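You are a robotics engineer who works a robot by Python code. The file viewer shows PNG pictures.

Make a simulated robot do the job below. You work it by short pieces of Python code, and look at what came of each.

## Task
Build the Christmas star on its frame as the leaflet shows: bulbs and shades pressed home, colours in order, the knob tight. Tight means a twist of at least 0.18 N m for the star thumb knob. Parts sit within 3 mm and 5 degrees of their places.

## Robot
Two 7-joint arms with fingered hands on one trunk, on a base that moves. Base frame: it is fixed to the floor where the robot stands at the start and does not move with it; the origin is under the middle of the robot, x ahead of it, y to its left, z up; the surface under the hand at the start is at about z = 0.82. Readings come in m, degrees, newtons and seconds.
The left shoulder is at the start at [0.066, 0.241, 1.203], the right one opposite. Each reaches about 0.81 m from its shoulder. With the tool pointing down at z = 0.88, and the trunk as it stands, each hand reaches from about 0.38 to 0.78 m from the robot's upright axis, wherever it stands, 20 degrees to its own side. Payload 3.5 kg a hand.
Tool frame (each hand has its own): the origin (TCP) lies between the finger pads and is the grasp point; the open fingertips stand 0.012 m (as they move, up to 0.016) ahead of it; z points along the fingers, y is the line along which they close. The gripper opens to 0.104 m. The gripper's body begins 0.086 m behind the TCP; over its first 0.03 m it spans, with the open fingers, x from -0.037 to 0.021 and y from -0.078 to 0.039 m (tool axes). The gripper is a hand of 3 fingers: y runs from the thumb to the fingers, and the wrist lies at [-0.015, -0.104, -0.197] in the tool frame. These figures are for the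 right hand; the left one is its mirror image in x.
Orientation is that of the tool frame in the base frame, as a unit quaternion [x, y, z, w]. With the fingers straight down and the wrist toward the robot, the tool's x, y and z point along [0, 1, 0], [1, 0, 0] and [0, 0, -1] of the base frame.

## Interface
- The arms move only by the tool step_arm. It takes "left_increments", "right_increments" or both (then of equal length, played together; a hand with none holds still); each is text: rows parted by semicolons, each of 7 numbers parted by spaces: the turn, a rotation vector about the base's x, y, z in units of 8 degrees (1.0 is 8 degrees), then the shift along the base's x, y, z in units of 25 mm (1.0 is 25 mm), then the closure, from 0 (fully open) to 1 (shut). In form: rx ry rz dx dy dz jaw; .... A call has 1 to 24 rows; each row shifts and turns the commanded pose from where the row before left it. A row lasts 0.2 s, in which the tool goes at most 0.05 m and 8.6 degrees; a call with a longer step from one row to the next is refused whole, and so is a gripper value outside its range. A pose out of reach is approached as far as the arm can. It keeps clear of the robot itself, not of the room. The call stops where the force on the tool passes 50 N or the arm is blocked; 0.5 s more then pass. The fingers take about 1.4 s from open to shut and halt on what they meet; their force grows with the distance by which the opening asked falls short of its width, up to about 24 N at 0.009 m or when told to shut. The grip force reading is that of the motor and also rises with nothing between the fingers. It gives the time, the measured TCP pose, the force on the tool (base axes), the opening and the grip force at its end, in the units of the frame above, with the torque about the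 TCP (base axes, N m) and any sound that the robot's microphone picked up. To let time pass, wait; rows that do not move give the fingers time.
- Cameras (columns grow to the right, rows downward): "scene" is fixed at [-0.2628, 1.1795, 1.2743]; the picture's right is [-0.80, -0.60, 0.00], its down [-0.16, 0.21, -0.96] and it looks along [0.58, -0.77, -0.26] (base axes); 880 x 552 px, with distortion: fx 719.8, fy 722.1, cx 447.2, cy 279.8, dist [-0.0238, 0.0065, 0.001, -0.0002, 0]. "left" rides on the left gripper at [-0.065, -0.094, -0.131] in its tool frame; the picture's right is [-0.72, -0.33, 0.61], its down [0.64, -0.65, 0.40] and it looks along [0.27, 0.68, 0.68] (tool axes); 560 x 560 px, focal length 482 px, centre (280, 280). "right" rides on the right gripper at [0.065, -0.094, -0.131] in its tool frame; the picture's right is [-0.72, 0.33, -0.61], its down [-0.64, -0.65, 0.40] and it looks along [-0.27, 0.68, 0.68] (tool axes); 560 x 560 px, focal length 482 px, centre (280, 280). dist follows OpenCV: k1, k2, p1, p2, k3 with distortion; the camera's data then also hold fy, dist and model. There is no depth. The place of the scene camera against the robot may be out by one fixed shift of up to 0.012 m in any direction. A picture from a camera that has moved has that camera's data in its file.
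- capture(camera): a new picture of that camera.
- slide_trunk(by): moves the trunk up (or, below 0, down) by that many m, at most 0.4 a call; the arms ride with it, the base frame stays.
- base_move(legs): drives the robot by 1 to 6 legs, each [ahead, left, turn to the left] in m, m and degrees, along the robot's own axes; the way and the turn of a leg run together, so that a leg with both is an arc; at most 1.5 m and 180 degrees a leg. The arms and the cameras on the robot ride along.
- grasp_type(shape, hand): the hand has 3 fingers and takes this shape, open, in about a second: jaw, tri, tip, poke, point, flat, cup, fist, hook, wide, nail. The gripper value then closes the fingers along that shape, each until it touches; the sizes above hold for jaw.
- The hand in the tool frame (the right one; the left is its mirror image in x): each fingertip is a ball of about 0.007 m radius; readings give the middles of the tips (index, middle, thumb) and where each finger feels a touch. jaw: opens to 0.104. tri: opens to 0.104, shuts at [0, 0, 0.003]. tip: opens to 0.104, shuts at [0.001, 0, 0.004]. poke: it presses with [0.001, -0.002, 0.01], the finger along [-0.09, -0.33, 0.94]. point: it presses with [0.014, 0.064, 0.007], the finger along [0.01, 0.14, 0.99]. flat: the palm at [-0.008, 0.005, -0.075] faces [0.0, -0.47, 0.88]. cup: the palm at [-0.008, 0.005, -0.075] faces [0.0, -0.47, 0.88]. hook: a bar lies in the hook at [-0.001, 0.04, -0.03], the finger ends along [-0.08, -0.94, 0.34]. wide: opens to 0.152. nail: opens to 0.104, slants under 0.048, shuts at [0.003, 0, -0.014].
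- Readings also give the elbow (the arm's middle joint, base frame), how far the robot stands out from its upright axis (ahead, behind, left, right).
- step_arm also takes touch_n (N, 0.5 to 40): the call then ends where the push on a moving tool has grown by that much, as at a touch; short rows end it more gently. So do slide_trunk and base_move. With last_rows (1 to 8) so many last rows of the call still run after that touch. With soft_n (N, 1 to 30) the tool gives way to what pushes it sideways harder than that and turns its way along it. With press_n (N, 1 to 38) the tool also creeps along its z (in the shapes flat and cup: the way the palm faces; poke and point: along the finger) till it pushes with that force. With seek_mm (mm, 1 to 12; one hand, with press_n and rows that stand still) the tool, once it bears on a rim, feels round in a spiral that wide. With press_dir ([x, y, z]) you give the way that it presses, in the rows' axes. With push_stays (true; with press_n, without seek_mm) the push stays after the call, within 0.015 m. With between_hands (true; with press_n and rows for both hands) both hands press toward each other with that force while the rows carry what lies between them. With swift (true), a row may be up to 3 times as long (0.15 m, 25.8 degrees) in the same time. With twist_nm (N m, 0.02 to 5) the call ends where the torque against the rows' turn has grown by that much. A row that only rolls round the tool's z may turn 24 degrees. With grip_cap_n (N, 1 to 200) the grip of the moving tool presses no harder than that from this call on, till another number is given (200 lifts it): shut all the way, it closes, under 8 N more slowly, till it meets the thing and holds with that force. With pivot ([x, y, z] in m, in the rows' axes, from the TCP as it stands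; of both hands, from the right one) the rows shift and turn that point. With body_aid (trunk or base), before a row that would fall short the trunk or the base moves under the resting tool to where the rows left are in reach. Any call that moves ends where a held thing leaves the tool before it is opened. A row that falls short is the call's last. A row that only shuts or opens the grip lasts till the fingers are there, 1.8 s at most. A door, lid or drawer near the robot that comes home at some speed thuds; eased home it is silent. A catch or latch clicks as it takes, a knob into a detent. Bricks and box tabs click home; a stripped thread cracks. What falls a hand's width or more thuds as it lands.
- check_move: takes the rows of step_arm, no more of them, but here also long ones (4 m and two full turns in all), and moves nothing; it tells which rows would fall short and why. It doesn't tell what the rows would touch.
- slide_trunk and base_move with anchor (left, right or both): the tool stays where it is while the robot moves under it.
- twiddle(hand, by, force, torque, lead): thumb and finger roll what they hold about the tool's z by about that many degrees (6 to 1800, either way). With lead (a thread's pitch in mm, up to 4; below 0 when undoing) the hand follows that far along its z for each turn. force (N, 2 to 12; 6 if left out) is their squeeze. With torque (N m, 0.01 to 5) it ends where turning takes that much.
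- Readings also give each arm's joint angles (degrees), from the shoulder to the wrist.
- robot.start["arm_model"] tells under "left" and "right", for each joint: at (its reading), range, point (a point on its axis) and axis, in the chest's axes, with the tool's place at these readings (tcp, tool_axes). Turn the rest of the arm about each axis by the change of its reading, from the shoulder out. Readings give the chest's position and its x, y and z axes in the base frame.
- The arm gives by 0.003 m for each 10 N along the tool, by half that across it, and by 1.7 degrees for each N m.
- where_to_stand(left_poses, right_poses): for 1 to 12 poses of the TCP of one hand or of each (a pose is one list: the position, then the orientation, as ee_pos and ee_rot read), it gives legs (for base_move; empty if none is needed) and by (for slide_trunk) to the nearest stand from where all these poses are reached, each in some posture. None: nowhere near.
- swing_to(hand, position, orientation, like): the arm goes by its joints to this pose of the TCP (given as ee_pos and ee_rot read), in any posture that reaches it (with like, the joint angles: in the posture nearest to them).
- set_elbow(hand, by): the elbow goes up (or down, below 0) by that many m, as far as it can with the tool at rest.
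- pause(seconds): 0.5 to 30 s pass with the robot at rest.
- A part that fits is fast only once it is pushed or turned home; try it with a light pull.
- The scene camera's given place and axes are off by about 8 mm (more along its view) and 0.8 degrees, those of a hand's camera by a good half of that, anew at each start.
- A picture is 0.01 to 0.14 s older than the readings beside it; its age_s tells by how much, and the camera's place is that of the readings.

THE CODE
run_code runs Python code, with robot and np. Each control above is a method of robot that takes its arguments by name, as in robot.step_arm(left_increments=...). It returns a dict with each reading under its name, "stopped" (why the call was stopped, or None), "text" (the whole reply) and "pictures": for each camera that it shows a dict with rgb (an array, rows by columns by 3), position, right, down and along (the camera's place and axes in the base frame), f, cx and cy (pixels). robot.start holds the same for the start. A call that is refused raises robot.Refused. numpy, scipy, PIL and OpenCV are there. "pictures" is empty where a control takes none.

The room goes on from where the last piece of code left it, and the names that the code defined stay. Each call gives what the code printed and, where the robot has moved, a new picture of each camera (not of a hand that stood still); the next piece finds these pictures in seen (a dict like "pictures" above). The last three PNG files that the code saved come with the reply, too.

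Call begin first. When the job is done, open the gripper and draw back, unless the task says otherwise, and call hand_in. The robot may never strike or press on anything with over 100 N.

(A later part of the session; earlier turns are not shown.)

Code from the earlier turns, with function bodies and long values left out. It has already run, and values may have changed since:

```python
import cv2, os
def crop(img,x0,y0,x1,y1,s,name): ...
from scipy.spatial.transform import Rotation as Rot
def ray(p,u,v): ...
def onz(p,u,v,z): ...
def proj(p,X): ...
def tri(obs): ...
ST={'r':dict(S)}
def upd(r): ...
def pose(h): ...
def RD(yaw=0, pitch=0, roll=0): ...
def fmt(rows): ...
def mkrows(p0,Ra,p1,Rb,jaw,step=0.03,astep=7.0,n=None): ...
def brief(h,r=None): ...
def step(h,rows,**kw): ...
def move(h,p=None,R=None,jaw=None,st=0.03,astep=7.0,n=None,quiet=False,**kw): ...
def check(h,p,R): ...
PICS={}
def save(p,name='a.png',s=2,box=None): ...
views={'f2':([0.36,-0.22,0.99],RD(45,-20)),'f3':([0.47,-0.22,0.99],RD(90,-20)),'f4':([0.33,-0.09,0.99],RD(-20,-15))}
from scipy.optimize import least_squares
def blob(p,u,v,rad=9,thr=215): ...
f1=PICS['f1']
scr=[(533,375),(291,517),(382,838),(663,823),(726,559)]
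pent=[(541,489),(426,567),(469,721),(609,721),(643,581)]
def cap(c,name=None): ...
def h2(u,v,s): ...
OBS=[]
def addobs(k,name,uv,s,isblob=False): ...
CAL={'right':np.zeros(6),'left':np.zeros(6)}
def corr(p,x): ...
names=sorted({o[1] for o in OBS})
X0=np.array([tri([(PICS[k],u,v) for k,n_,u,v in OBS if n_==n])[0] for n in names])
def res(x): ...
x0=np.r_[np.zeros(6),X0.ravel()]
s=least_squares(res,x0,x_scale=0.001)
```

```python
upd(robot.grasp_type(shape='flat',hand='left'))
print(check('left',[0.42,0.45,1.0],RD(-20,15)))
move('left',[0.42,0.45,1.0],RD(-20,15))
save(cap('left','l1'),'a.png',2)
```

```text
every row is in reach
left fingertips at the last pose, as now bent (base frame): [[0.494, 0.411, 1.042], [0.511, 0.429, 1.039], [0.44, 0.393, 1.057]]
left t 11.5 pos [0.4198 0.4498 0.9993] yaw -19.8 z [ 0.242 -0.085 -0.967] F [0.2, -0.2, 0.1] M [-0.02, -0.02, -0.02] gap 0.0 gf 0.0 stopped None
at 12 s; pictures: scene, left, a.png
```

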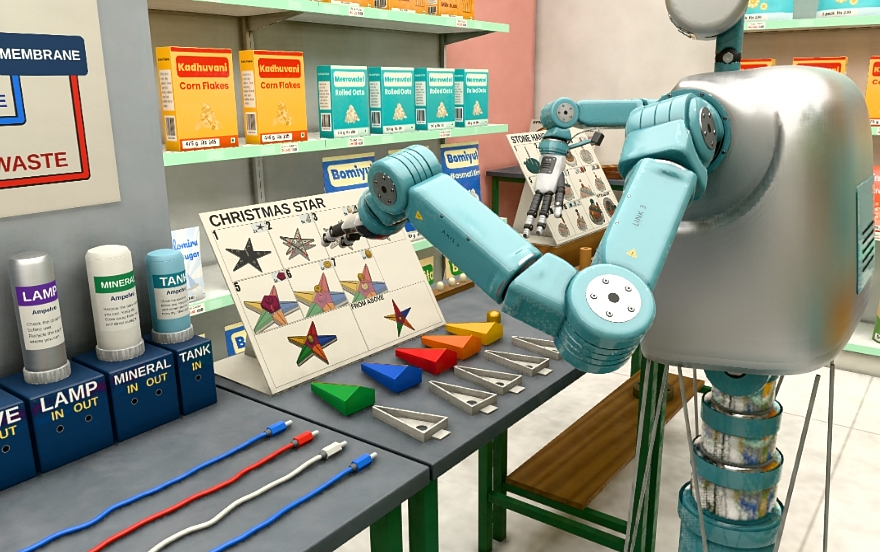

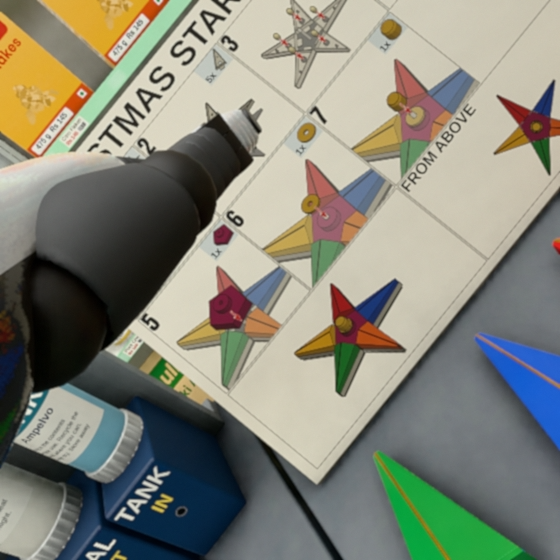

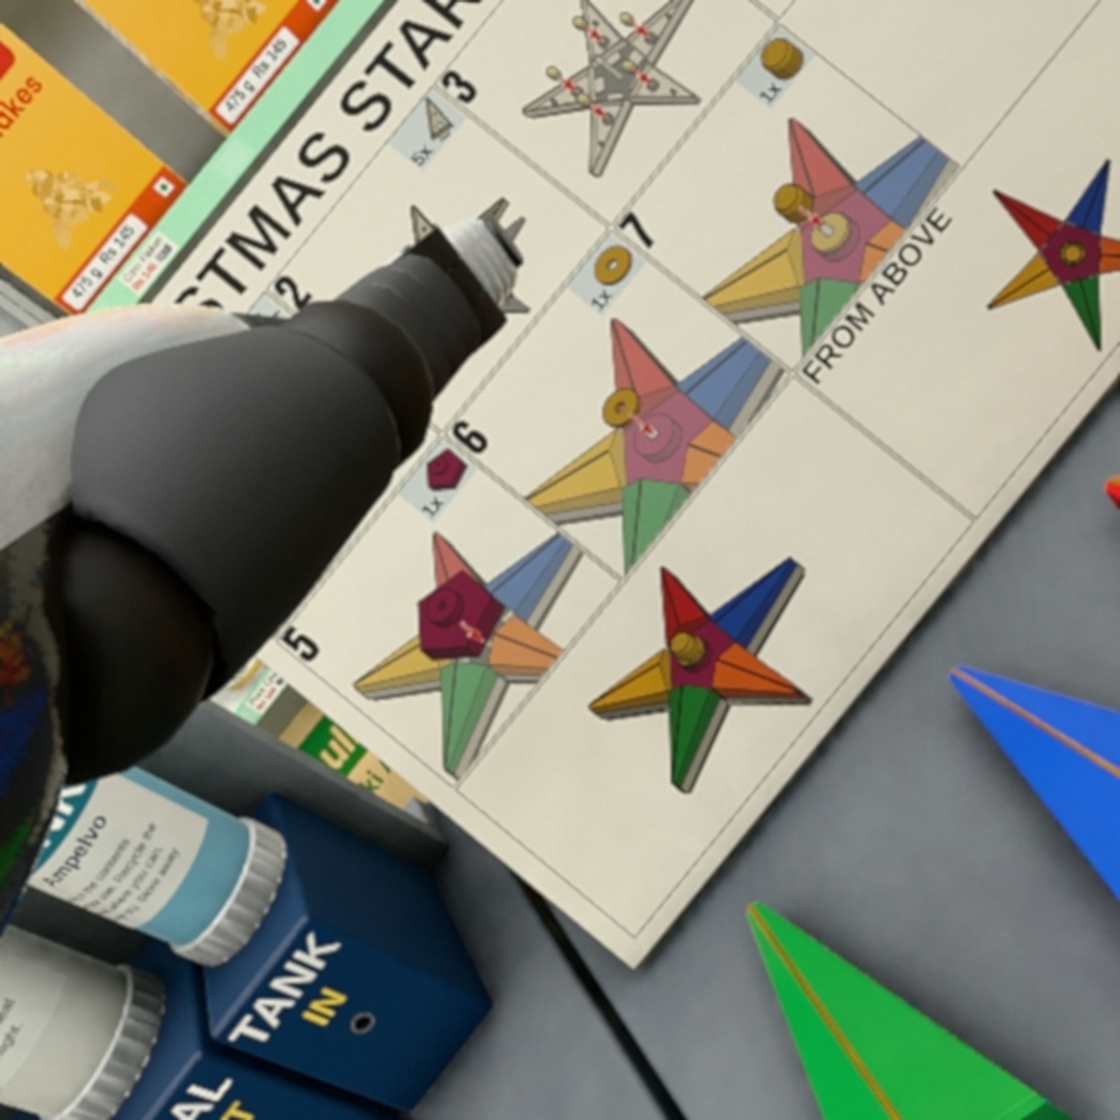

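```python
print(ST['r']['left_elbow'])
move('left',[0.34,0.56,1.10],RD(-10,0))
print(check('right',[0.48,0.13,1.06],RD(50,15)))
move('right',[0.47,-0.1,1.06],RD(70,0))
move('right',[0.48,0.13,1.06],RD(50,15))
save(cap('right','r1'),'a.png',2)
print(ST['r']['right_elbow'],ST['r']['right_joint angles'])
```

```text
[0.0398, 0.4846, 1.0275]
left t 13.2 pos [0.3398 0.5616 1.1008] yaw -10.0 z [ 0.001 -0.007 -1.   ] F [1.1, 0.4, 0.0] M [0.0, 0.02, 0.03] gap 0.0 gf 0.1 stopped None
every row is in reach
right fingertips at the last pose, as now bent (base frame): [[0.524, 0.203, 1.104], [0.55, 0.198, 1.108], [0.476, 0.189, 1.121]]
right t 14.6 pos [ 0.4698 -0.1012  1.0598] yaw 70.1 z [ 0.004  0.001 -1.   ] F [0.0, -0.4, -0.6] M [-0.01, 0.01, -0.04] gap 0.0001 gf 0.1 stopped None
right t 16.6 pos [0.4785 0.133  1.0621] yaw 49.7 z [ 0.163  0.196 -0.967] F [-0.4, -0.1, 0.0] M [0.0, 0.01, -0.01] gap 0.0001 gf 0.0 stopped None
[0.3656, -0.2706, 1.2141] [99.8, 11.3, -88.4, 101.9, 53.7, -54.6, 53.3]
at 17 s; pictures: scene, right, left, a.png
```

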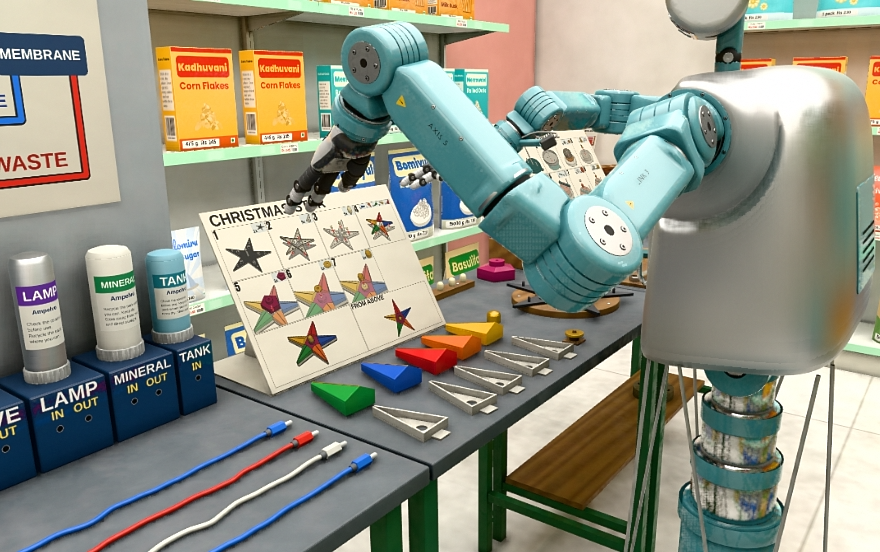

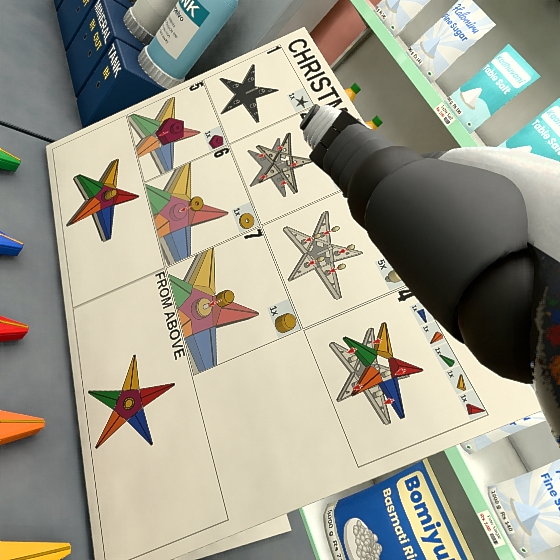

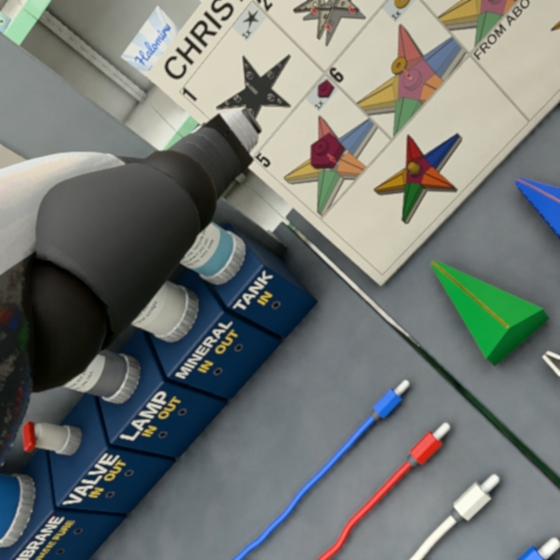

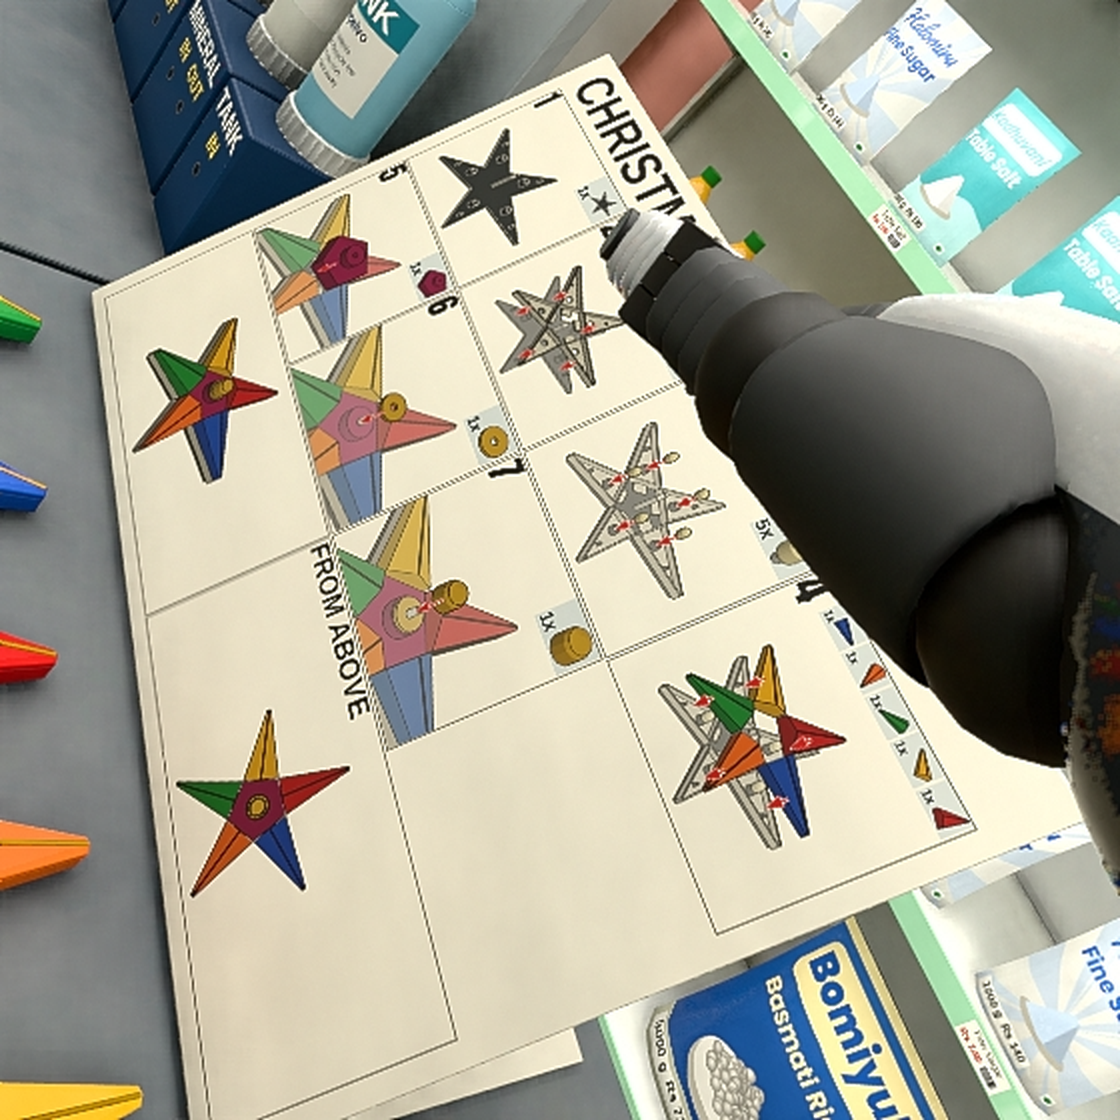

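```python
print(check('right',[0.39,0.10,1.0],RD(90,-20)))
move('right',[0.39,0.10,1.0],RD(90,-20))
save(cap('right','t1'),'a.png',2)
print(check('right',[0.36,0.0,0.95],RD(70,-5)))
move('right',[0.36,0.0,0.95],RD(70,-5))
save(cap('right','t2'),'b.png',2)
print(ST['r']['right_elbow'],ST['r']['right_joint angles'])
```

```text
every row is in reach
right fingertips at the last pose, as now bent (base frame): [[0.379, 0.193, 0.986], [0.401, 0.206, 0.981], [0.351, 0.168, 1.024]]
right t 18.6 pos [0.3896 0.0994 0.9999] yaw 90.3 z [ 0.003 -0.343 -0.939] F [-0.4, -0.8, -0.9] M [-0.06, 0.0, 0.02] gap 0.0001 gf 0.0 stopped None
every row is in reach
right fingertips at the last pose, as now bent (base frame): [[0.383, 0.093, 0.961], [0.409, 0.097, 0.96], [0.344, 0.07, 0.991]]
right t 19.9 pos [ 0.3599 -0.0009  0.9496] yaw 69.9 z [-0.03  -0.076 -0.997] F [-0.2, -0.4, -0.2] M [0.0, -0.02, 0.0] gap 0.0001 gf 0.1 stopped None
[0.34, -0.3653, 1.1886] [94.9, 30.0, -98.1, 124.6, 66.9, -54.8, 31.2]
at 20 s; pictures: scene, right, a.png, b.png
```

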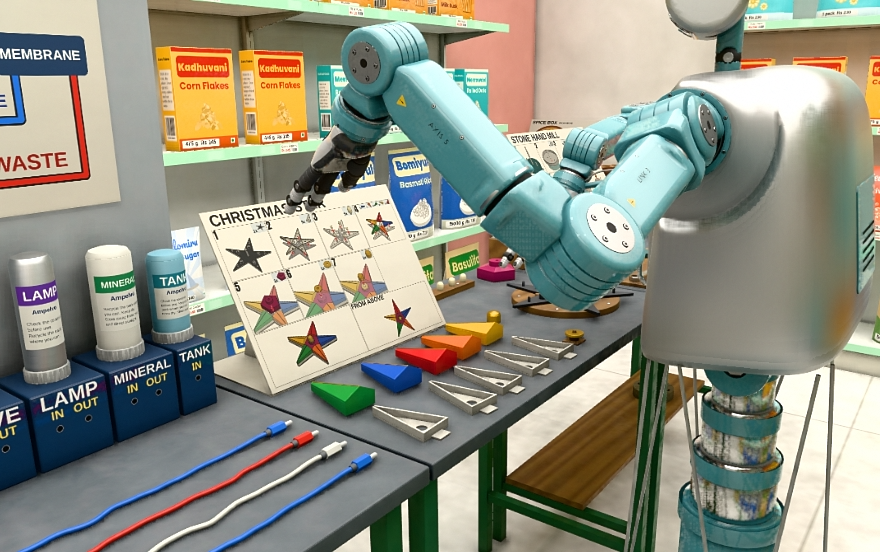

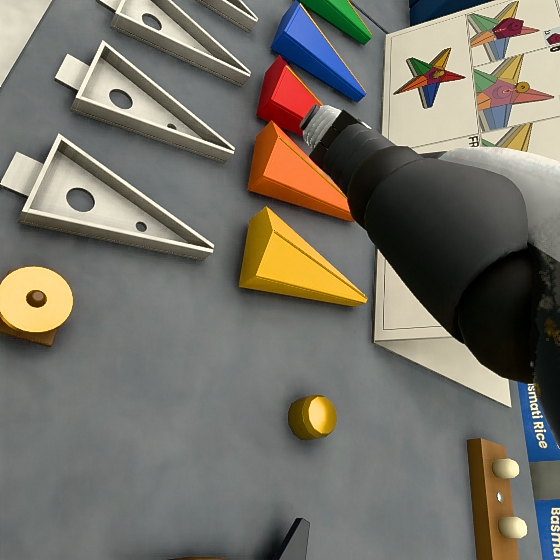

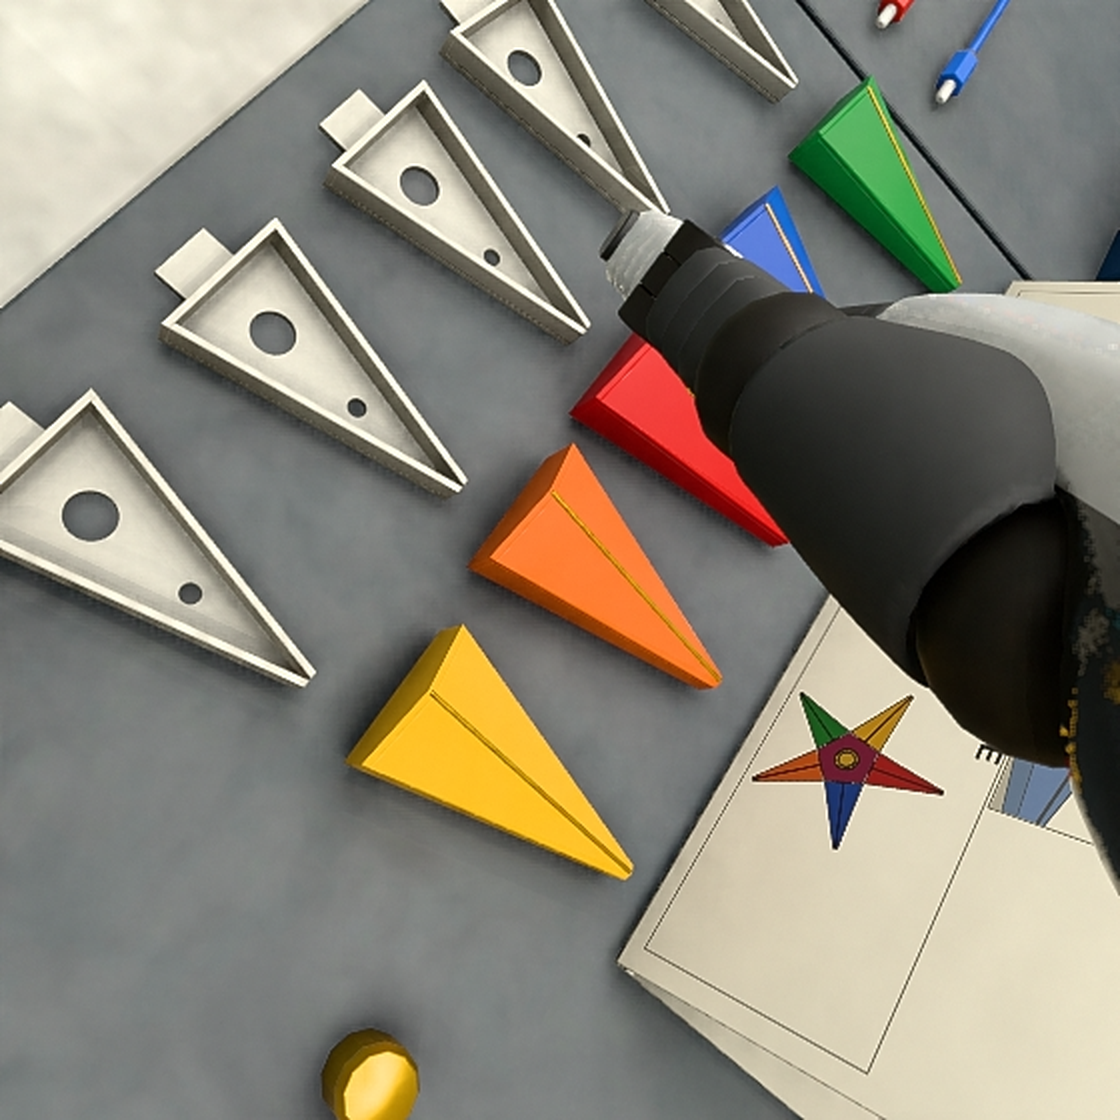

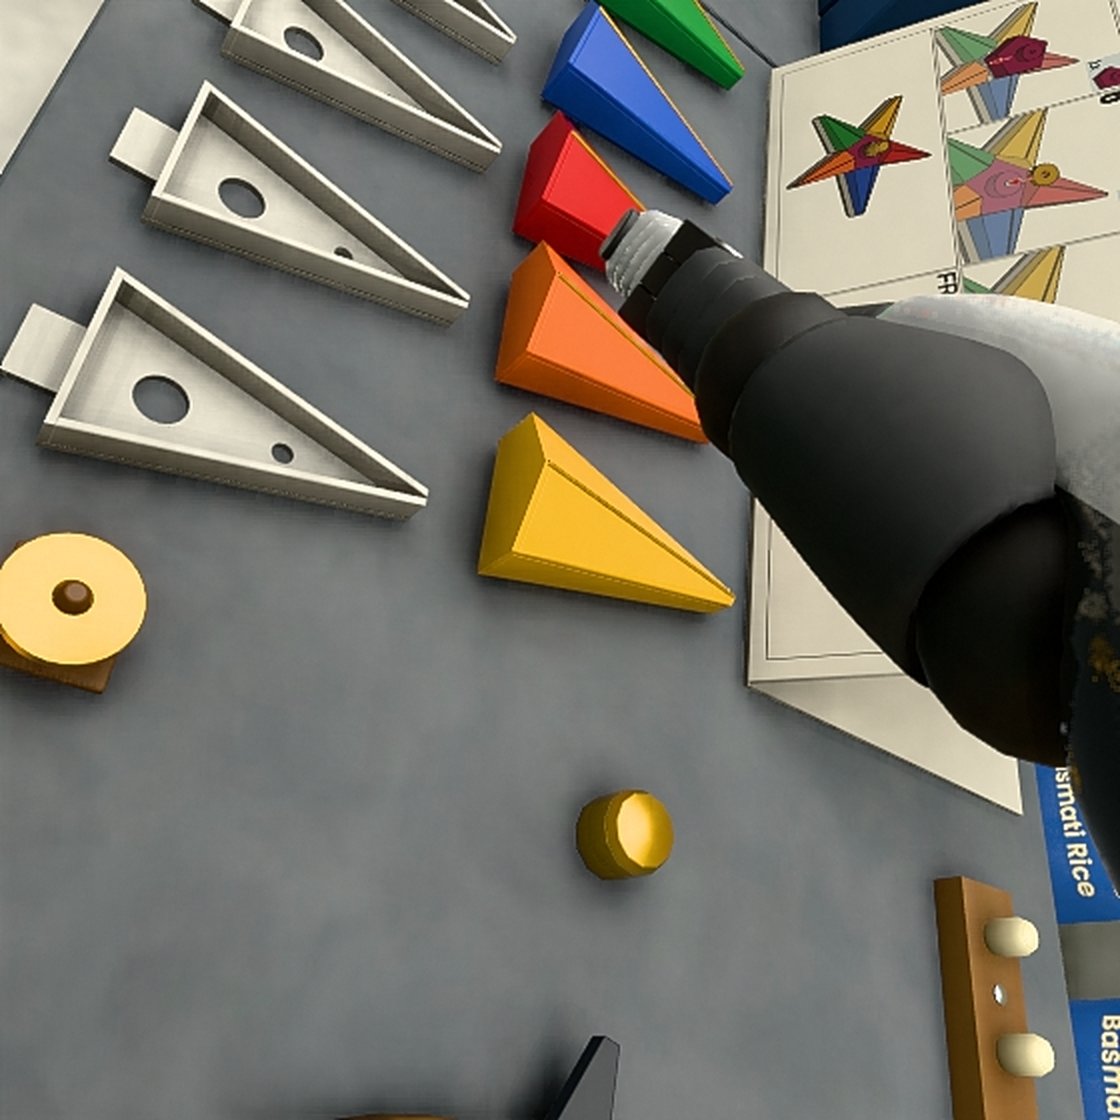

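```python
views={'f5':([0.36,-0.04,0.95],RD(-20,5)),'f6':([0.38,-0.20,1.02],RD(30,-45)),'f7':([0.40,-0.22,0.99],RD(40,-20,25)),'f8':([0.38,-0.28,0.97],RD(70,10))}
for k,(p_,R_) in views.items(): print(k,check('right',p_,R_).split('\n')[0])
```

```text
f5 every row is in reach
f6 every row is in reach
f7 every row is in reach
f8 every row is in reach
at 20 s; pictures: scene
```

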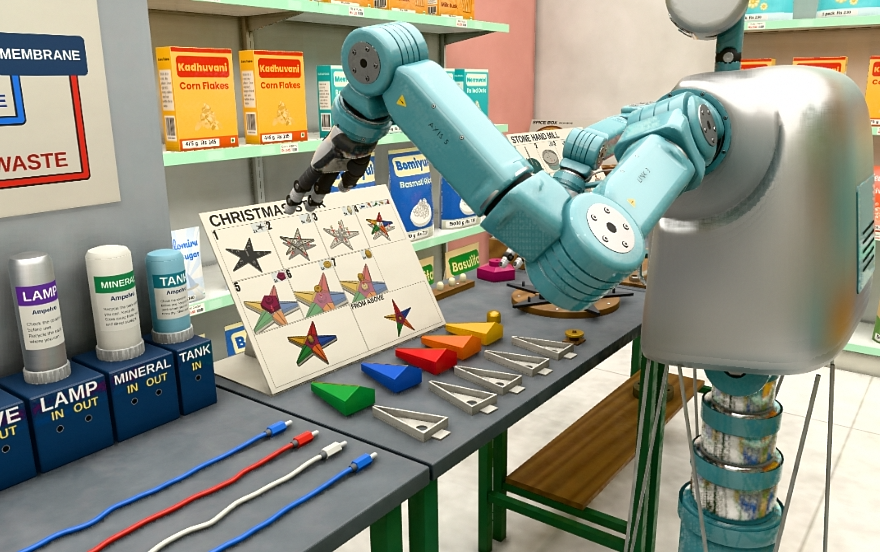

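```python
views['f6']=([0.38,-0.20,1.06],RD(30,-45)); views['f7']=([0.40,-0.22,1.02],RD(40,-20,25)); views['f8']=([0.36,-0.30,0.98],RD(70,10)); views['f5']=([0.34,-0.06,0.97],RD(-20,5))
ims=[]
for k in ('f5','f6','f7','f8'):
    p_,R_=views[k]
    move('right',p_,R_)
    upd(robot.pause(seconds=0.5))
    ims.append(cap('right',k)['rgb'])
save(np.vstack([np.hstack(ims[:2]),np.hstack(ims[2:])]),'a.png',1)
```

```text
right t 22.8 pos [ 0.3431 -0.0564  0.9673] yaw -14.8 z [ 0.071 -0.023 -0.997] F [-0.2, -0.3, 0.3] M [-0.01, 0.0, 0.05] gap 0.0001 gf 0.1 stopped None
right t 25.7 pos [ 0.3805 -0.1984  1.0614] yaw 30.1 z [-0.612 -0.351 -0.709] F [0.6, -0.3, -0.2] M [0.03, -0.01, -0.02] gap 0.0001 gf 0.1 stopped None
right t 27.7 pos [ 0.3999 -0.2197  1.0193] yaw 39.9 z [-0.507  0.127 -0.853] F [-0.9, -0.2, 0.7] M [-0.01, -0.02, 0.04] gap 0.0001 gf 0.1 stopped None
right t 30.2 pos [ 0.359  -0.3009  0.9816] yaw 69.6 z [ 0.062  0.165 -0.984] F [-0.1, -0.3, 0.5] M [0.03, -0.02, -0.02] gap 0.0001 gf 0.0 stopped None
at 31 s; pictures: scene, right, a.png
```

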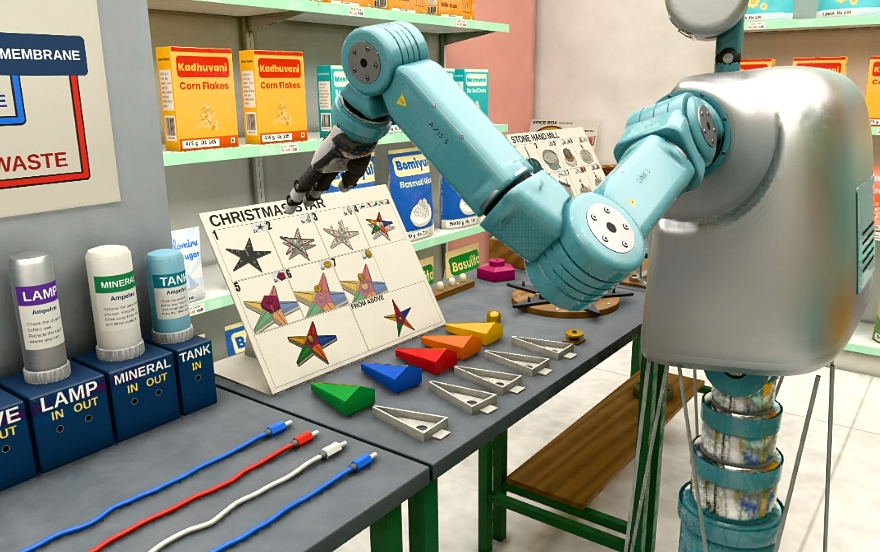

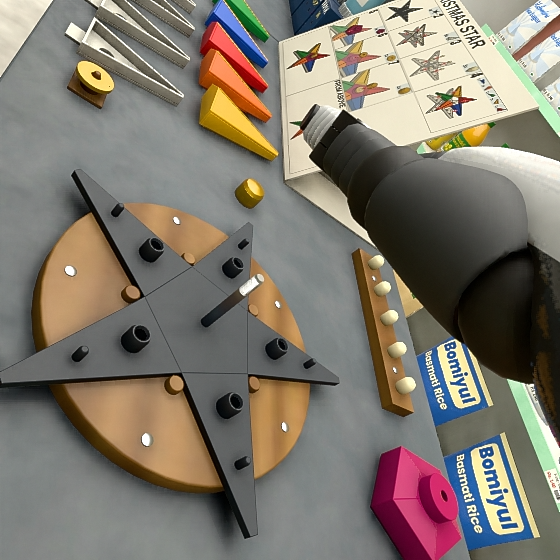

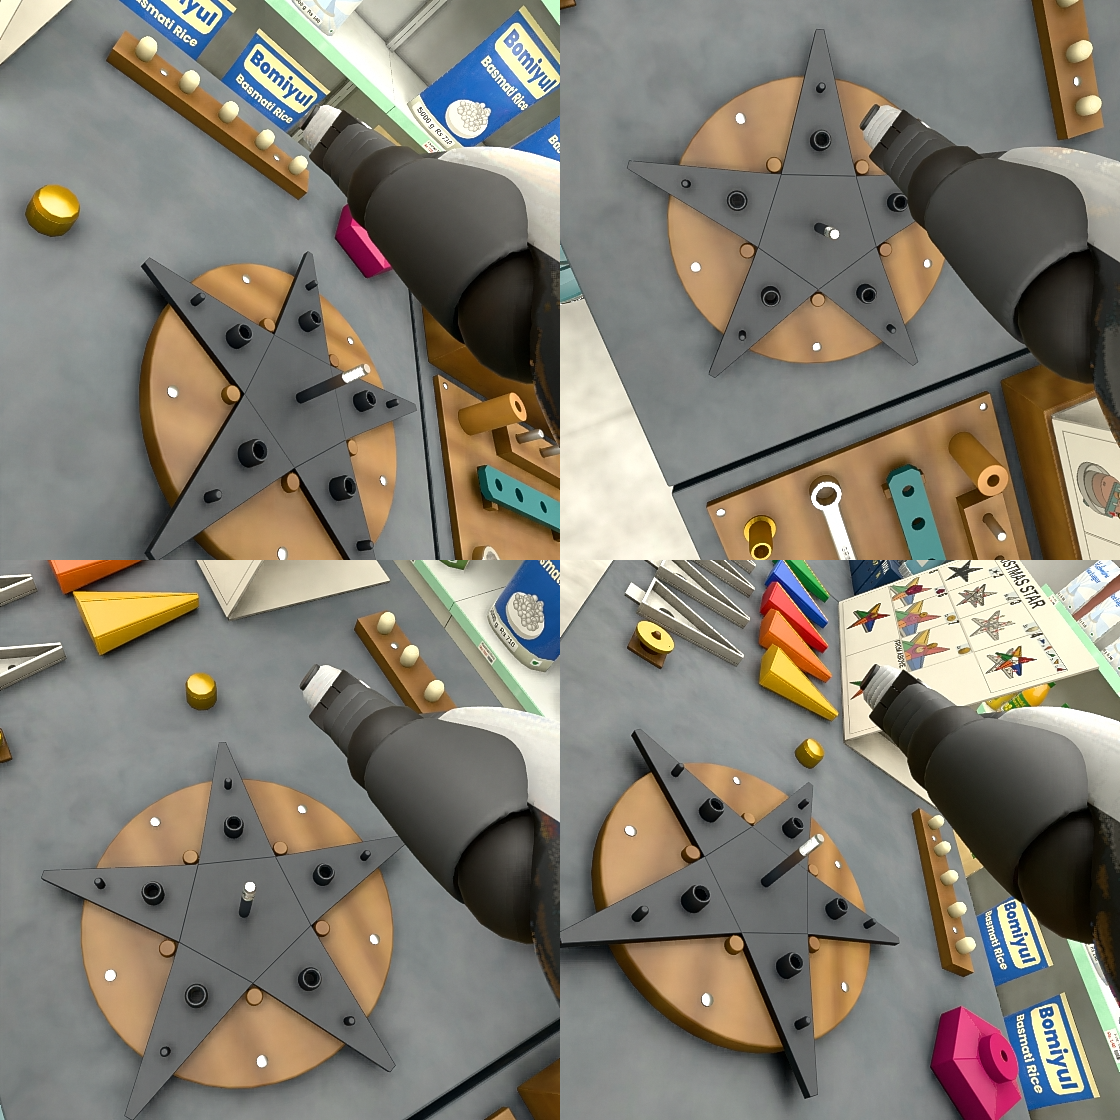

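```python
new={'f5':{'s0':(246,279),'s1':(172,392),'s2':(282,553)},'f6':{'s1':(180,118),'s2':(136,267),'s3':(257,346),'s4':(367,263)},
'f7':{'s0':(301,249),'s1':(155,262),'s2':(110,415),'s3':(262,501),'s4':(374,379)},'f8':{'s0':(277,304),'s1':(176,220),'s2':(70,271),'s3':(146,439),'s4':(284,427)}}
for k,d in new.items():
    for n,uv in d.items():
        u,v=blob(PICS[k],*uv,rad=7); OBS.append((k,n,u,v))
addobs('f6','stud',(274,233),1); addobs('f7','stud',(249.5,327),1)
x0=s.x.copy()
s=least_squares(res,x0,x_scale=0.001)
print('rms',s.fun.std(),s.x[:3],np.degrees(s.x[3:6]))
for n,b in zip(names,s.x[6:].reshape(-1,3)): print(n,b)
for o,e in zip(OBS,s.fun[:-6].reshape(-1,2)): print(o[:2],e.round(1),end='; ')
for k in ('f5','f6','f7','f8'):
    p=PICS[k]; print(p['tcp'][1].inv().apply(p['position']-p['tcp'][0]),p['tcp'][1].inv().apply(p['along']),p['tcp'][1].inv().apply(p['right']))
```

```text
rms 0.5976908018270431 [-0.0025  0.0029  0.0028] [ 0.1915  0.2626 -0.0747]
bs [ 0.6705 -0.1258  0.8356]
p0 [ 0.4612 -0.1459  0.8413]
p1 [ 0.4053 -0.1278  0.8404]
p2 [ 0.3706 -0.1755  0.8401]
p3 [ 0.4053 -0.223   0.8415]
p4 [ 0.4613 -0.2046  0.8403]
s0 [ 0.5003 -0.1164  0.8352]
s1 [ 0.3887 -0.0801  0.8345]
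s2 [ 0.3196 -0.1753  0.8344]
s3 [ 0.3885 -0.2705  0.8344]
s4 [ 0.5007 -0.234   0.8343]
stud [ 0.4201 -0.1753  0.9047]
('f1', 's0') [ 0.6 -0.5]; ('f1', 's1') [ 0.7 -0.7]; ('f1', 's2') [ 0.6 -0.6]; ('f1', 's3') [-0.2 -0.3]; ('f1', 's4') [-0.4 -0.2]; ('f1', 'p0') [ 0.7 -0.8]; ('f1', 'p1') [ 0.1 -1.2]; ('f1', 'p2') [ 0.3 -1.1]; ('f1', 'p3') [ 0.1 -1. ]; ('f1', 'p4') [0.3 0.5]; ('f4', 's0') [0.1 1.4]; ('f4', 's1') [0.4 1.2]; ('f4', 's2') [-0.   1.1]; ('f4', 's3') [-1.1  1.4]; ('f2', 's0') [-0.1  0.2]; ('f2', 's1') [0.3 0.1]; ('f2', 's2') [-0.  -0.1]; ('f2', 's3') [-0.4 -0.1]; ('f2', 's4') [-0.6  0.1]; ('f3', 's0') [-0.7 -0.2]; ('f3', 's1') [-0.8 -0.4]; ('f3', 's4') [-0.6 -0.3]; ('f4', 'p0') [-0.5  0.6]; ('f4', 'p1') [-0.1  1.1]; ('f4', 'p2') [-0.3  0.7]; ('f4', 'p3') [-0.3  0.9]; ('f2', 'p0') [ 0.4 -0.7]; ('f2', 'p1') [0.5 0.1]; ('f2', 'p2') [0.3 0.1]; ('f2', 'p3') [ 0.6 -0.1]; ('f2', 'p4') [-0.2 -1. ]; ('f3', 'p0') [-0.9  0.2]; ('f3', 'p1') [-0.4 -0.1]; ('f3', 'p2') [-0.6 -0.2]; ('f3', 'p3') [-0.6 -0. ]; ('f3', 'p4') [-0.1  0.5]; ('f1', 'stud') [ 0.5 -0.8]; ('f4', 'stud') [-0.6  1.5]; ('f2', 'stud') [-0.2 -0.4]; ('f3', 'stud') [-0.4 -0.3]; ('f1', 'bs') [ 0.6 -1.2]; ('f4', 'bs') [-0.2  0.8]; ('f3', 'bs') [-0.4 -0. ]; ('f5', 's0') [-0.8 -0.7]; ('f5', 's1') [-0.7 -0.7]; ('f5', 's2') [-0.6 -0.1]; ('f6', 's1') [-0.3 -0.3]; ('f6', 's2') [-0.7  0.1]; ('f6', 's3') [-0.6  0.4]; ('f6', 's4') [-0.3  0.1]; ('f7', 's0') [ 0.2 -0.6]; ('f7', 's1') [-0.1 -0.1]; ('f7', 's2') [-0.   0.6]; ('f7', 's3') [0.7 0.3]; ('f7', 's4') [ 0.6 -0.5]; ('f8', 's0') [0.7 0. ]; ('f8', 's1') [0.5 0.5]; ('f8', 's2') [1.  0.3]; ('f8', 's3') [1.6 0.2]; ('f8', 's4') [1.1 0.3]; ('f6', 'stud') [0.2 0.6]; ('f7', 'stud') [ 1.2 -0.6]; [ 0.0645 -0.0942 -0.1325] [-0.2685  0.6835  0.6788] [-0.7183  0.3275 -0.6138]
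[ 0.064  -0.0947 -0.1309] [-0.2671  0.6849  0.6779] [-0.7202  0.3257 -0.6126]
[ 0.0652 -0.0946 -0.1307] [-0.2709  0.6824  0.6789] [-0.7205  0.3239 -0.6131]
[ 0.0651 -0.0943 -0.1304] [-0.2678  0.6839  0.6786] [-0.7193  0.3267 -0.6132]
at 31 s; pictures: none, as the robot has not moved
```

```python
vk=sorted({o[0] for o in OBS})
def res2(x):
    P={k:corr(corr(PICS[k],x[6+3*len(names)+6*i:][:6]),x[:6]) for i,k in enumerate(vk)}
    X=x[6:6+3*len(names)].reshape(-1,3)
    e=[(proj(P[k],X[names.index(n)])[0]-[u,v])/0.35 for k,n,u,v in OBS]
    d=x[6+3*len(names):].reshape(-1,6)
    return np.concatenate(e+[x[:3]/0.004,x[3:6]/0.008,(d[:,:3]/0.0006).ravel(),(d[:,3:]/0.0012).ravel()])
s2=least_squares(res2,np.r_[s.x,np.zeros(6*len(vk))],x_scale=0.001)
print(s2.fun.std(),s2.x[:3],np.degrees(s2.x[3:6]))
cov=np.linalg.inv(s2.jac.T@s2.jac); print(np.sqrt(np.diag(cov))[:9])
XP=dict(zip(names,s2.x[6:6+3*len(names)].reshape(-1,3)))
for n in names: print(n,XP[n])
DV={k:s2.x[6+3*len(names)+6*i:][:6] for i,k in enumerate(vk)}
for k in vk: print(k,DV[k][:3]*1000,np.degrees(DV[k][3:]))
CAL['right']=s2.x[:6].copy()
def C(k):
    if isinstance(k,str):
        p=PICS[k]; cam=p.get('cam','left' if k.startswith('l') else 'right')
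        if k in DV: p=corr(p,DV[k])
    else: p=k; cam=p['cam']
    return corr(p,CAL[cam]) if cam in CAL else p
def rect(p,cx,cy,z,half=0.08,res_=0.0002,grid=0.01,ang=0,marks=None):
    # top-down: image up = +x (turned by ang), image left = +y
    n=int(round(2*half/res_)); a=half-(np.arange(n)+0.5)*res_
    A,B=np.meshgrid(a,a,indexing='ij'); c,s_=np.cos(np.radians(ang)),np.sin(np.radians(ang))
    X=np.stack([cx+c*A-s_*B,cy+s_*A+c*B,np.full(A.shape,z)],-1).reshape(-1,3)
    uv=proj(p,X).reshape(n,n,2).astype(np.float32)
    im=cv2.remap(p['rgb'],uv[...,0],uv[...,1],cv2.INTER_CUBIC)
    if grid:
        ov=im.copy()
        for g in np.arange(-int(half/grid),int(half/grid)+1):
            q=int(round((half-g*grid)/res_-0.5)); col=(255,0,0) if g==0 else (0,255,255)
            cv2.line(ov,(q,0),(q,n),col,1); cv2.line(ov,(0,q),(n,q),col,1)
        im=cv2.addWeighted(im,0.7,ov,0.3,0)
    return im
pc=np.mean([XP[f'p{i}'] for i in range(5)],0); print(pc,[ (round(np.hypot(*(XP[f'p{i}']-pc)[:2]),4),round(np.degrees(np.arctan2(*(XP[f'p{i}']-pc)[1::-1])),1)) for i in range(5)])
save(rect(C('f3'),pc[0],pc[1],pc[2],0.16,0.0003),'a.png',1)
save(rect(C('t1'),0.34,0.17,0.823,0.1,0.0002),'b.png',1)
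```

```text
0.5706370449714088 [-0.0005  0.0021  0.0036] [ 0.062  -0.109  -0.0079]
[0.0008 0.0008 0.0019 0.0021 0.0018 0.0031 0.0016 0.0009 0.0013]
bs [ 0.6692 -0.1262  0.8344]
p0 [ 0.4606 -0.1459  0.8413]
p1 [ 0.4048 -0.1278  0.8406]
p2 [ 0.3702 -0.1753  0.8405]
p3 [ 0.4048 -0.2227  0.8414]
p4 [ 0.4607 -0.2044  0.8403]
s0 [ 0.5    -0.1163  0.8345]
s1 [ 0.3886 -0.08    0.8345]
s2 [ 0.3197 -0.1749  0.8345]
s3 [ 0.3885 -0.27    0.8345]
s4 [ 0.5001 -0.2338  0.8344]
stud [ 0.4199 -0.1751  0.905 ]
f1 [ 0.2028 -0.2199  0.1122] [0.0165 0.0297 0.0482]
f2 [-0.2293 -0.1896  0.2694] [0.0004 0.008  0.0037]
f3 [-0.4438 -0.0769  0.0502] [ 0.034  -0.049   0.0156]
f4 [-0.0241  0.6811  0.5546] [-0.0632 -0.0026 -0.0028]
f5 [-0.3605 -0.0754 -0.2383] [-0.0036 -0.0312  0.0026]
f6 [-0.0047  0.1305 -0.3953] [ 0.0302 -0.0075  0.008 ]
f7 [ 0.3085 -0.2222 -0.4676] [-0.0053  0.0074 -0.0496]
f8 [0.5402 0.0204 0.1948] [-0.0076  0.0429 -0.0257]
[ 0.4202 -0.1752  0.8408] [(np.float64(0.0499), np.float64(36.0)), (np.float64(0.0498), np.float64(108.0)), (np.float64(0.05), np.float64(-179.9)), (np.float64(0.0499), np.float64(-108.0)), (np.float64(0.0499), np.float64(-35.8))]
at 31 s; pictures: a.png, b.png
```

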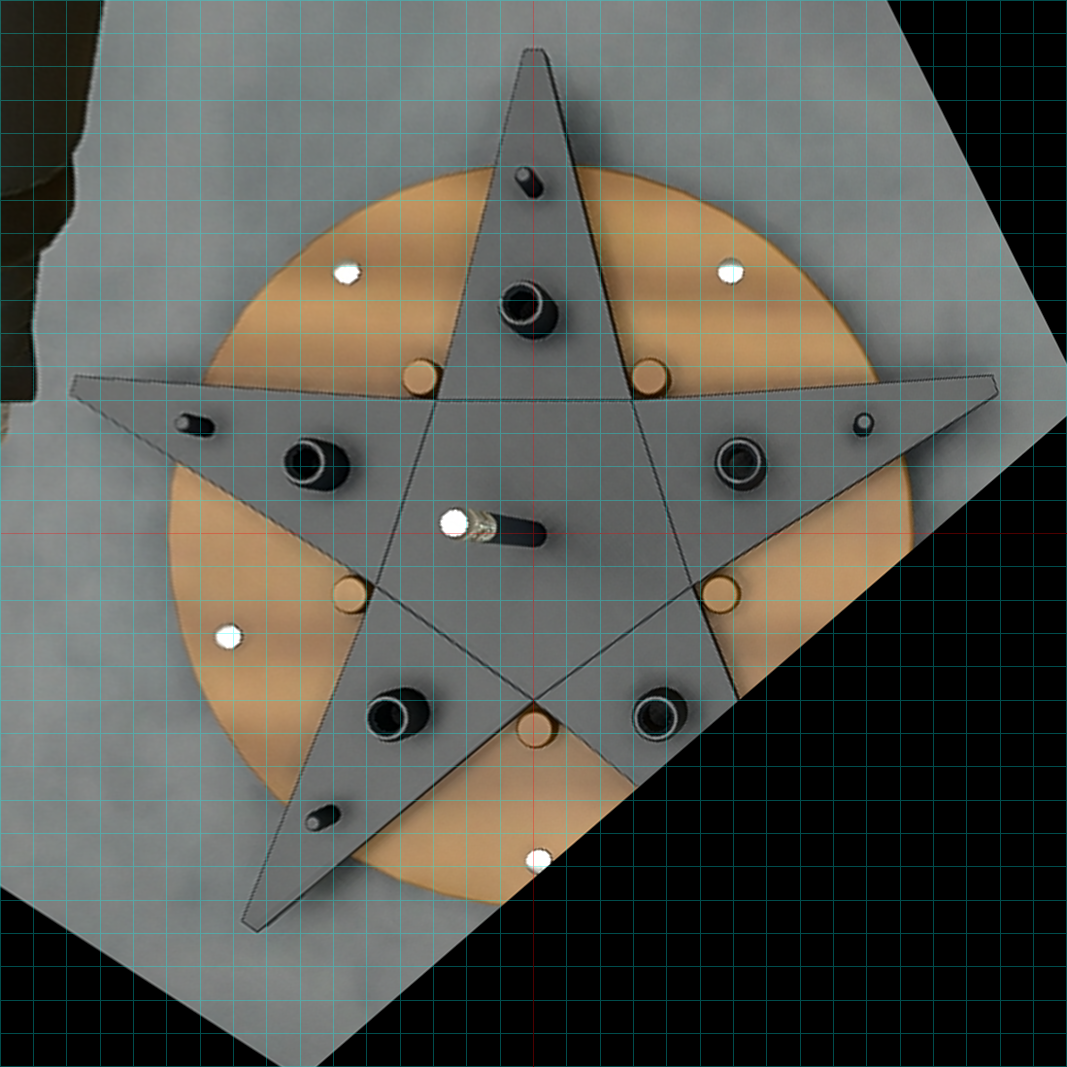

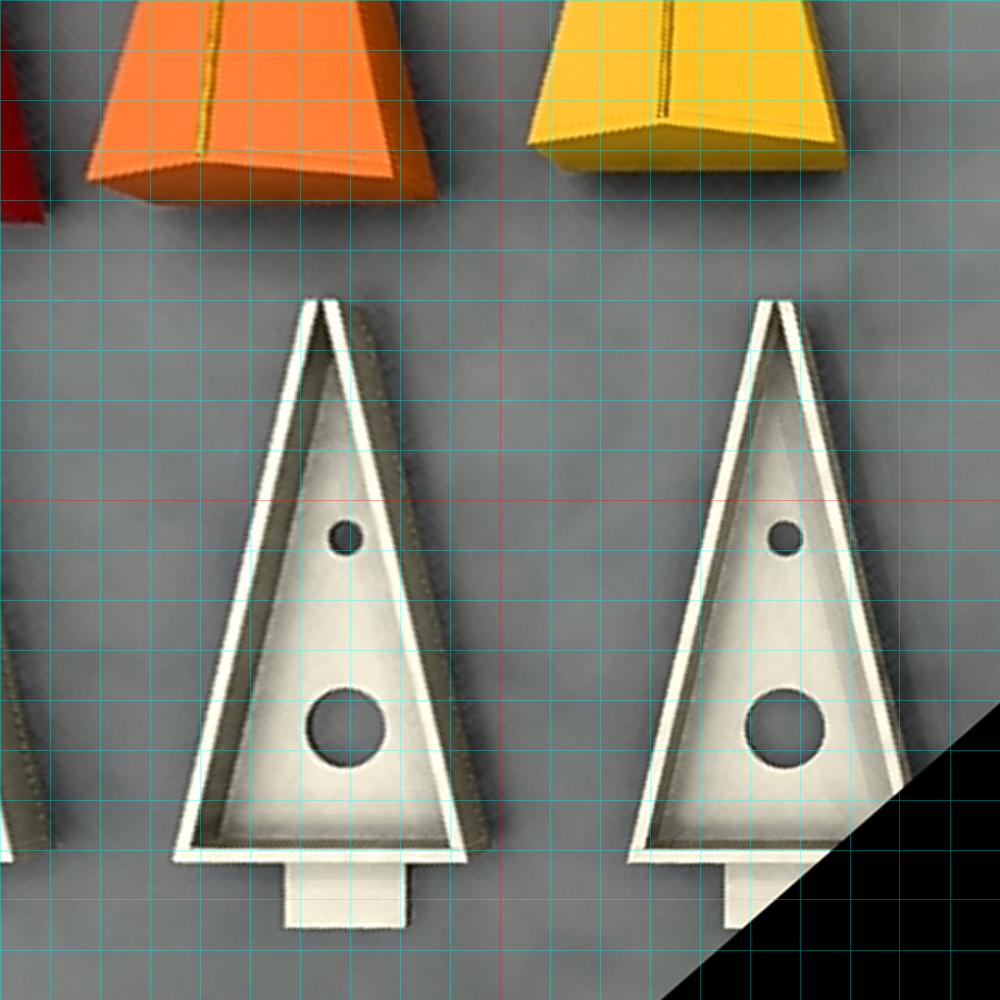

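```python
def T(name,*obs):
    X,e=tri([(C(k),*h2(u,v,s_)) for k,u,v,s_ in obs]); print(name,X,[list(a) for a in e]); return X
T('tray5 big',('t1',90,515,2),('t2',161,399,2))
T('tray5 small',('t1',190,593,2),('t2',282,453,2))
T('tray4 big',('t1',273,333,2),('t2',242,197,2))
T('tray5 top L',('t1',92,389,2),('t2',119,268,2))
T('tray5 tipL',('t1',315,674,2),('t2',428,491,2))
T('tray5 tipR',('t1',306,686,2),('t2',424,506,2))
T('tray4 top L',('t1',276,219,2),('t2',207,81,2))
T('tray4 top R',('t1',161,324,2),('t2',153,198,2))
T('tray4 tab L',('t1',204,229,2),('t2',135,108,2))
T('tray4 tab R',('t1',155,272,2),('t2',110,155,2))
T('yellow ridge',('t1',432,693,2),('t2',548,461,2))
T('yellow L',('t1',463,625,2),('t2',533,413,2))
T('yellow R',('t1',358,766,2),('t2',513,554,2))
T('yellow Rb',('t1',346,761,2),('t2',479,573,2))
T('yellow ridge tip',('t1',631,872,2),('t2',733,599,2))
T('sock 72',('f3',368,343,1.6),('f2',415,309,1.6),('f4',377,382,1.6))
T('sock 0',('f3',366,526,1.6),('f2',525,441,1.6),('f4',511,350,1.6))
T('peg 72',('f3',435,303,1.6),('f2',428,232,1.6),('f4',308,325,1.6))
T('knob',('f1',206,146,2),('f2',425,40,1.6),('t2',644,828,2))
T('washer',('t2',73,598,2),('f8',93,76,1))
T('hubtop',('f4',693,166,1.6),('f8',443,494,1))
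save(PICS['f8'],'a.png',4,(300,230,500,560))
save(PICS['f8'],'b.png',6,(40,40,300,230))
save(PICS['f8'],'c.png',5,(100,220,340,480))
```

```text
tray5 big [0.2936 0.1134 0.8218] [[np.float64(-0.3), np.float64(-0.6)], [np.float64(0.6), np.float64(0.6)]]
tray5 small [0.3318 0.1135 0.8216] [[np.float64(-0.3), np.float64(-0.7)], [np.float64(0.6), np.float64(0.6)]]
tray4 big [0.2938 0.2016 0.822 ] [[np.float64(-0.5), np.float64(-1.0)], [np.float64(0.8), np.float64(1.0)]]
tray5 top L [0.2694 0.142  0.8326] [[np.float64(-0.4), np.float64(-0.6)], [np.float64(0.6), np.float64(0.6)]]
tray5 tipL [0.378  0.1157 0.8331] [[np.float64(-0.4), np.float64(-0.9)], [np.float64(0.7), np.float64(0.7)]]
tray5 tipR [0.3786 0.1112 0.8308] [[np.float64(-0.3), np.float64(-0.8)], [np.float64(0.6), np.float64(0.6)]]
tray4 top L [0.2696 0.2296 0.8332] [[np.float64(-0.5), np.float64(-1.0)], [np.float64(0.8), np.float64(1.0)]]
tray4 top R [0.2694 0.173  0.832 ] [[np.float64(-0.1), np.float64(-0.2)], [np.float64(0.2), np.float64(0.3)]]
tray4 tab L [0.2539 0.2142 0.8208] [[np.float64(-0.5), np.float64(-1.0)], [np.float64(0.9), np.float64(1.1)]]
tray4 tab R [0.2538 0.1898 0.8214] [[np.float64(-0.6), np.float64(-1.0)], [np.float64(0.9), np.float64(1.1)]]
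yellow ridge [0.4067 0.1287 0.8592] [[np.float64(-0.6), np.float64(-1.2)], [np.float64(1.0), np.float64(0.9)]]
yellow L [0.4058 0.1571 0.845 ] [[np.float64(-0.3), np.float64(-0.6)], [np.float64(0.5), np.float64(0.5)]]
yellow R [0.4054 0.0986 0.846 ] [[np.float64(0.1), np.float64(0.2)], [np.float64(-0.1), np.float64(-0.1)]]
yellow Rb [0.4066 0.1011 0.8225] [[np.float64(-0.1), np.float64(-0.2)], [np.float64(0.2), np.float64(0.2)]]
yellow ridge tip [0.5156 0.1298 0.8339] [[np.float64(-0.3), np.float64(-0.5)], [np.float64(0.4), np.float64(0.3)]]
sock 72 [ 0.4402 -0.1126  0.8496] [[np.float64(0.4), np.float64(-0.3)], [np.float64(0.6), np.float64(0.4)], [np.float64(-0.4), np.float64(0.6)]]
sock 0 [ 0.4853 -0.175   0.851 ] [[np.float64(0.6), np.float64(-0.1)], [np.float64(-0.0), np.float64(0.1)], [np.float64(-0.0), np.float64(0.4)]]
peg 72 [ 0.4518 -0.0764  0.8501] [[np.float64(-0.2), np.float64(0.1)], [np.float64(0.1), np.float64(-0.3)], [np.float64(0.0), np.float64(0.1)]]
knob [0.4714 0.0259 0.8409] [[np.float64(-0.7), np.float64(-0.1)], [np.float64(0.2), np.float64(0.0)], [np.float64(0.0), np.float64(0.6)]]
washer [0.2895 0.0404 0.836 ] [[np.float64(-2.1), np.float64(-0.7)], [np.float64(1.0), np.float64(0.6)]]
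hubtop [ 0.6517 -0.2661  0.8648] [[np.float64(-0.3), np.float64(0.3)], [np.float64(0.4), np.float64(0.0)]]
at 31 s; pictures: a.png, b.png, c.png
```

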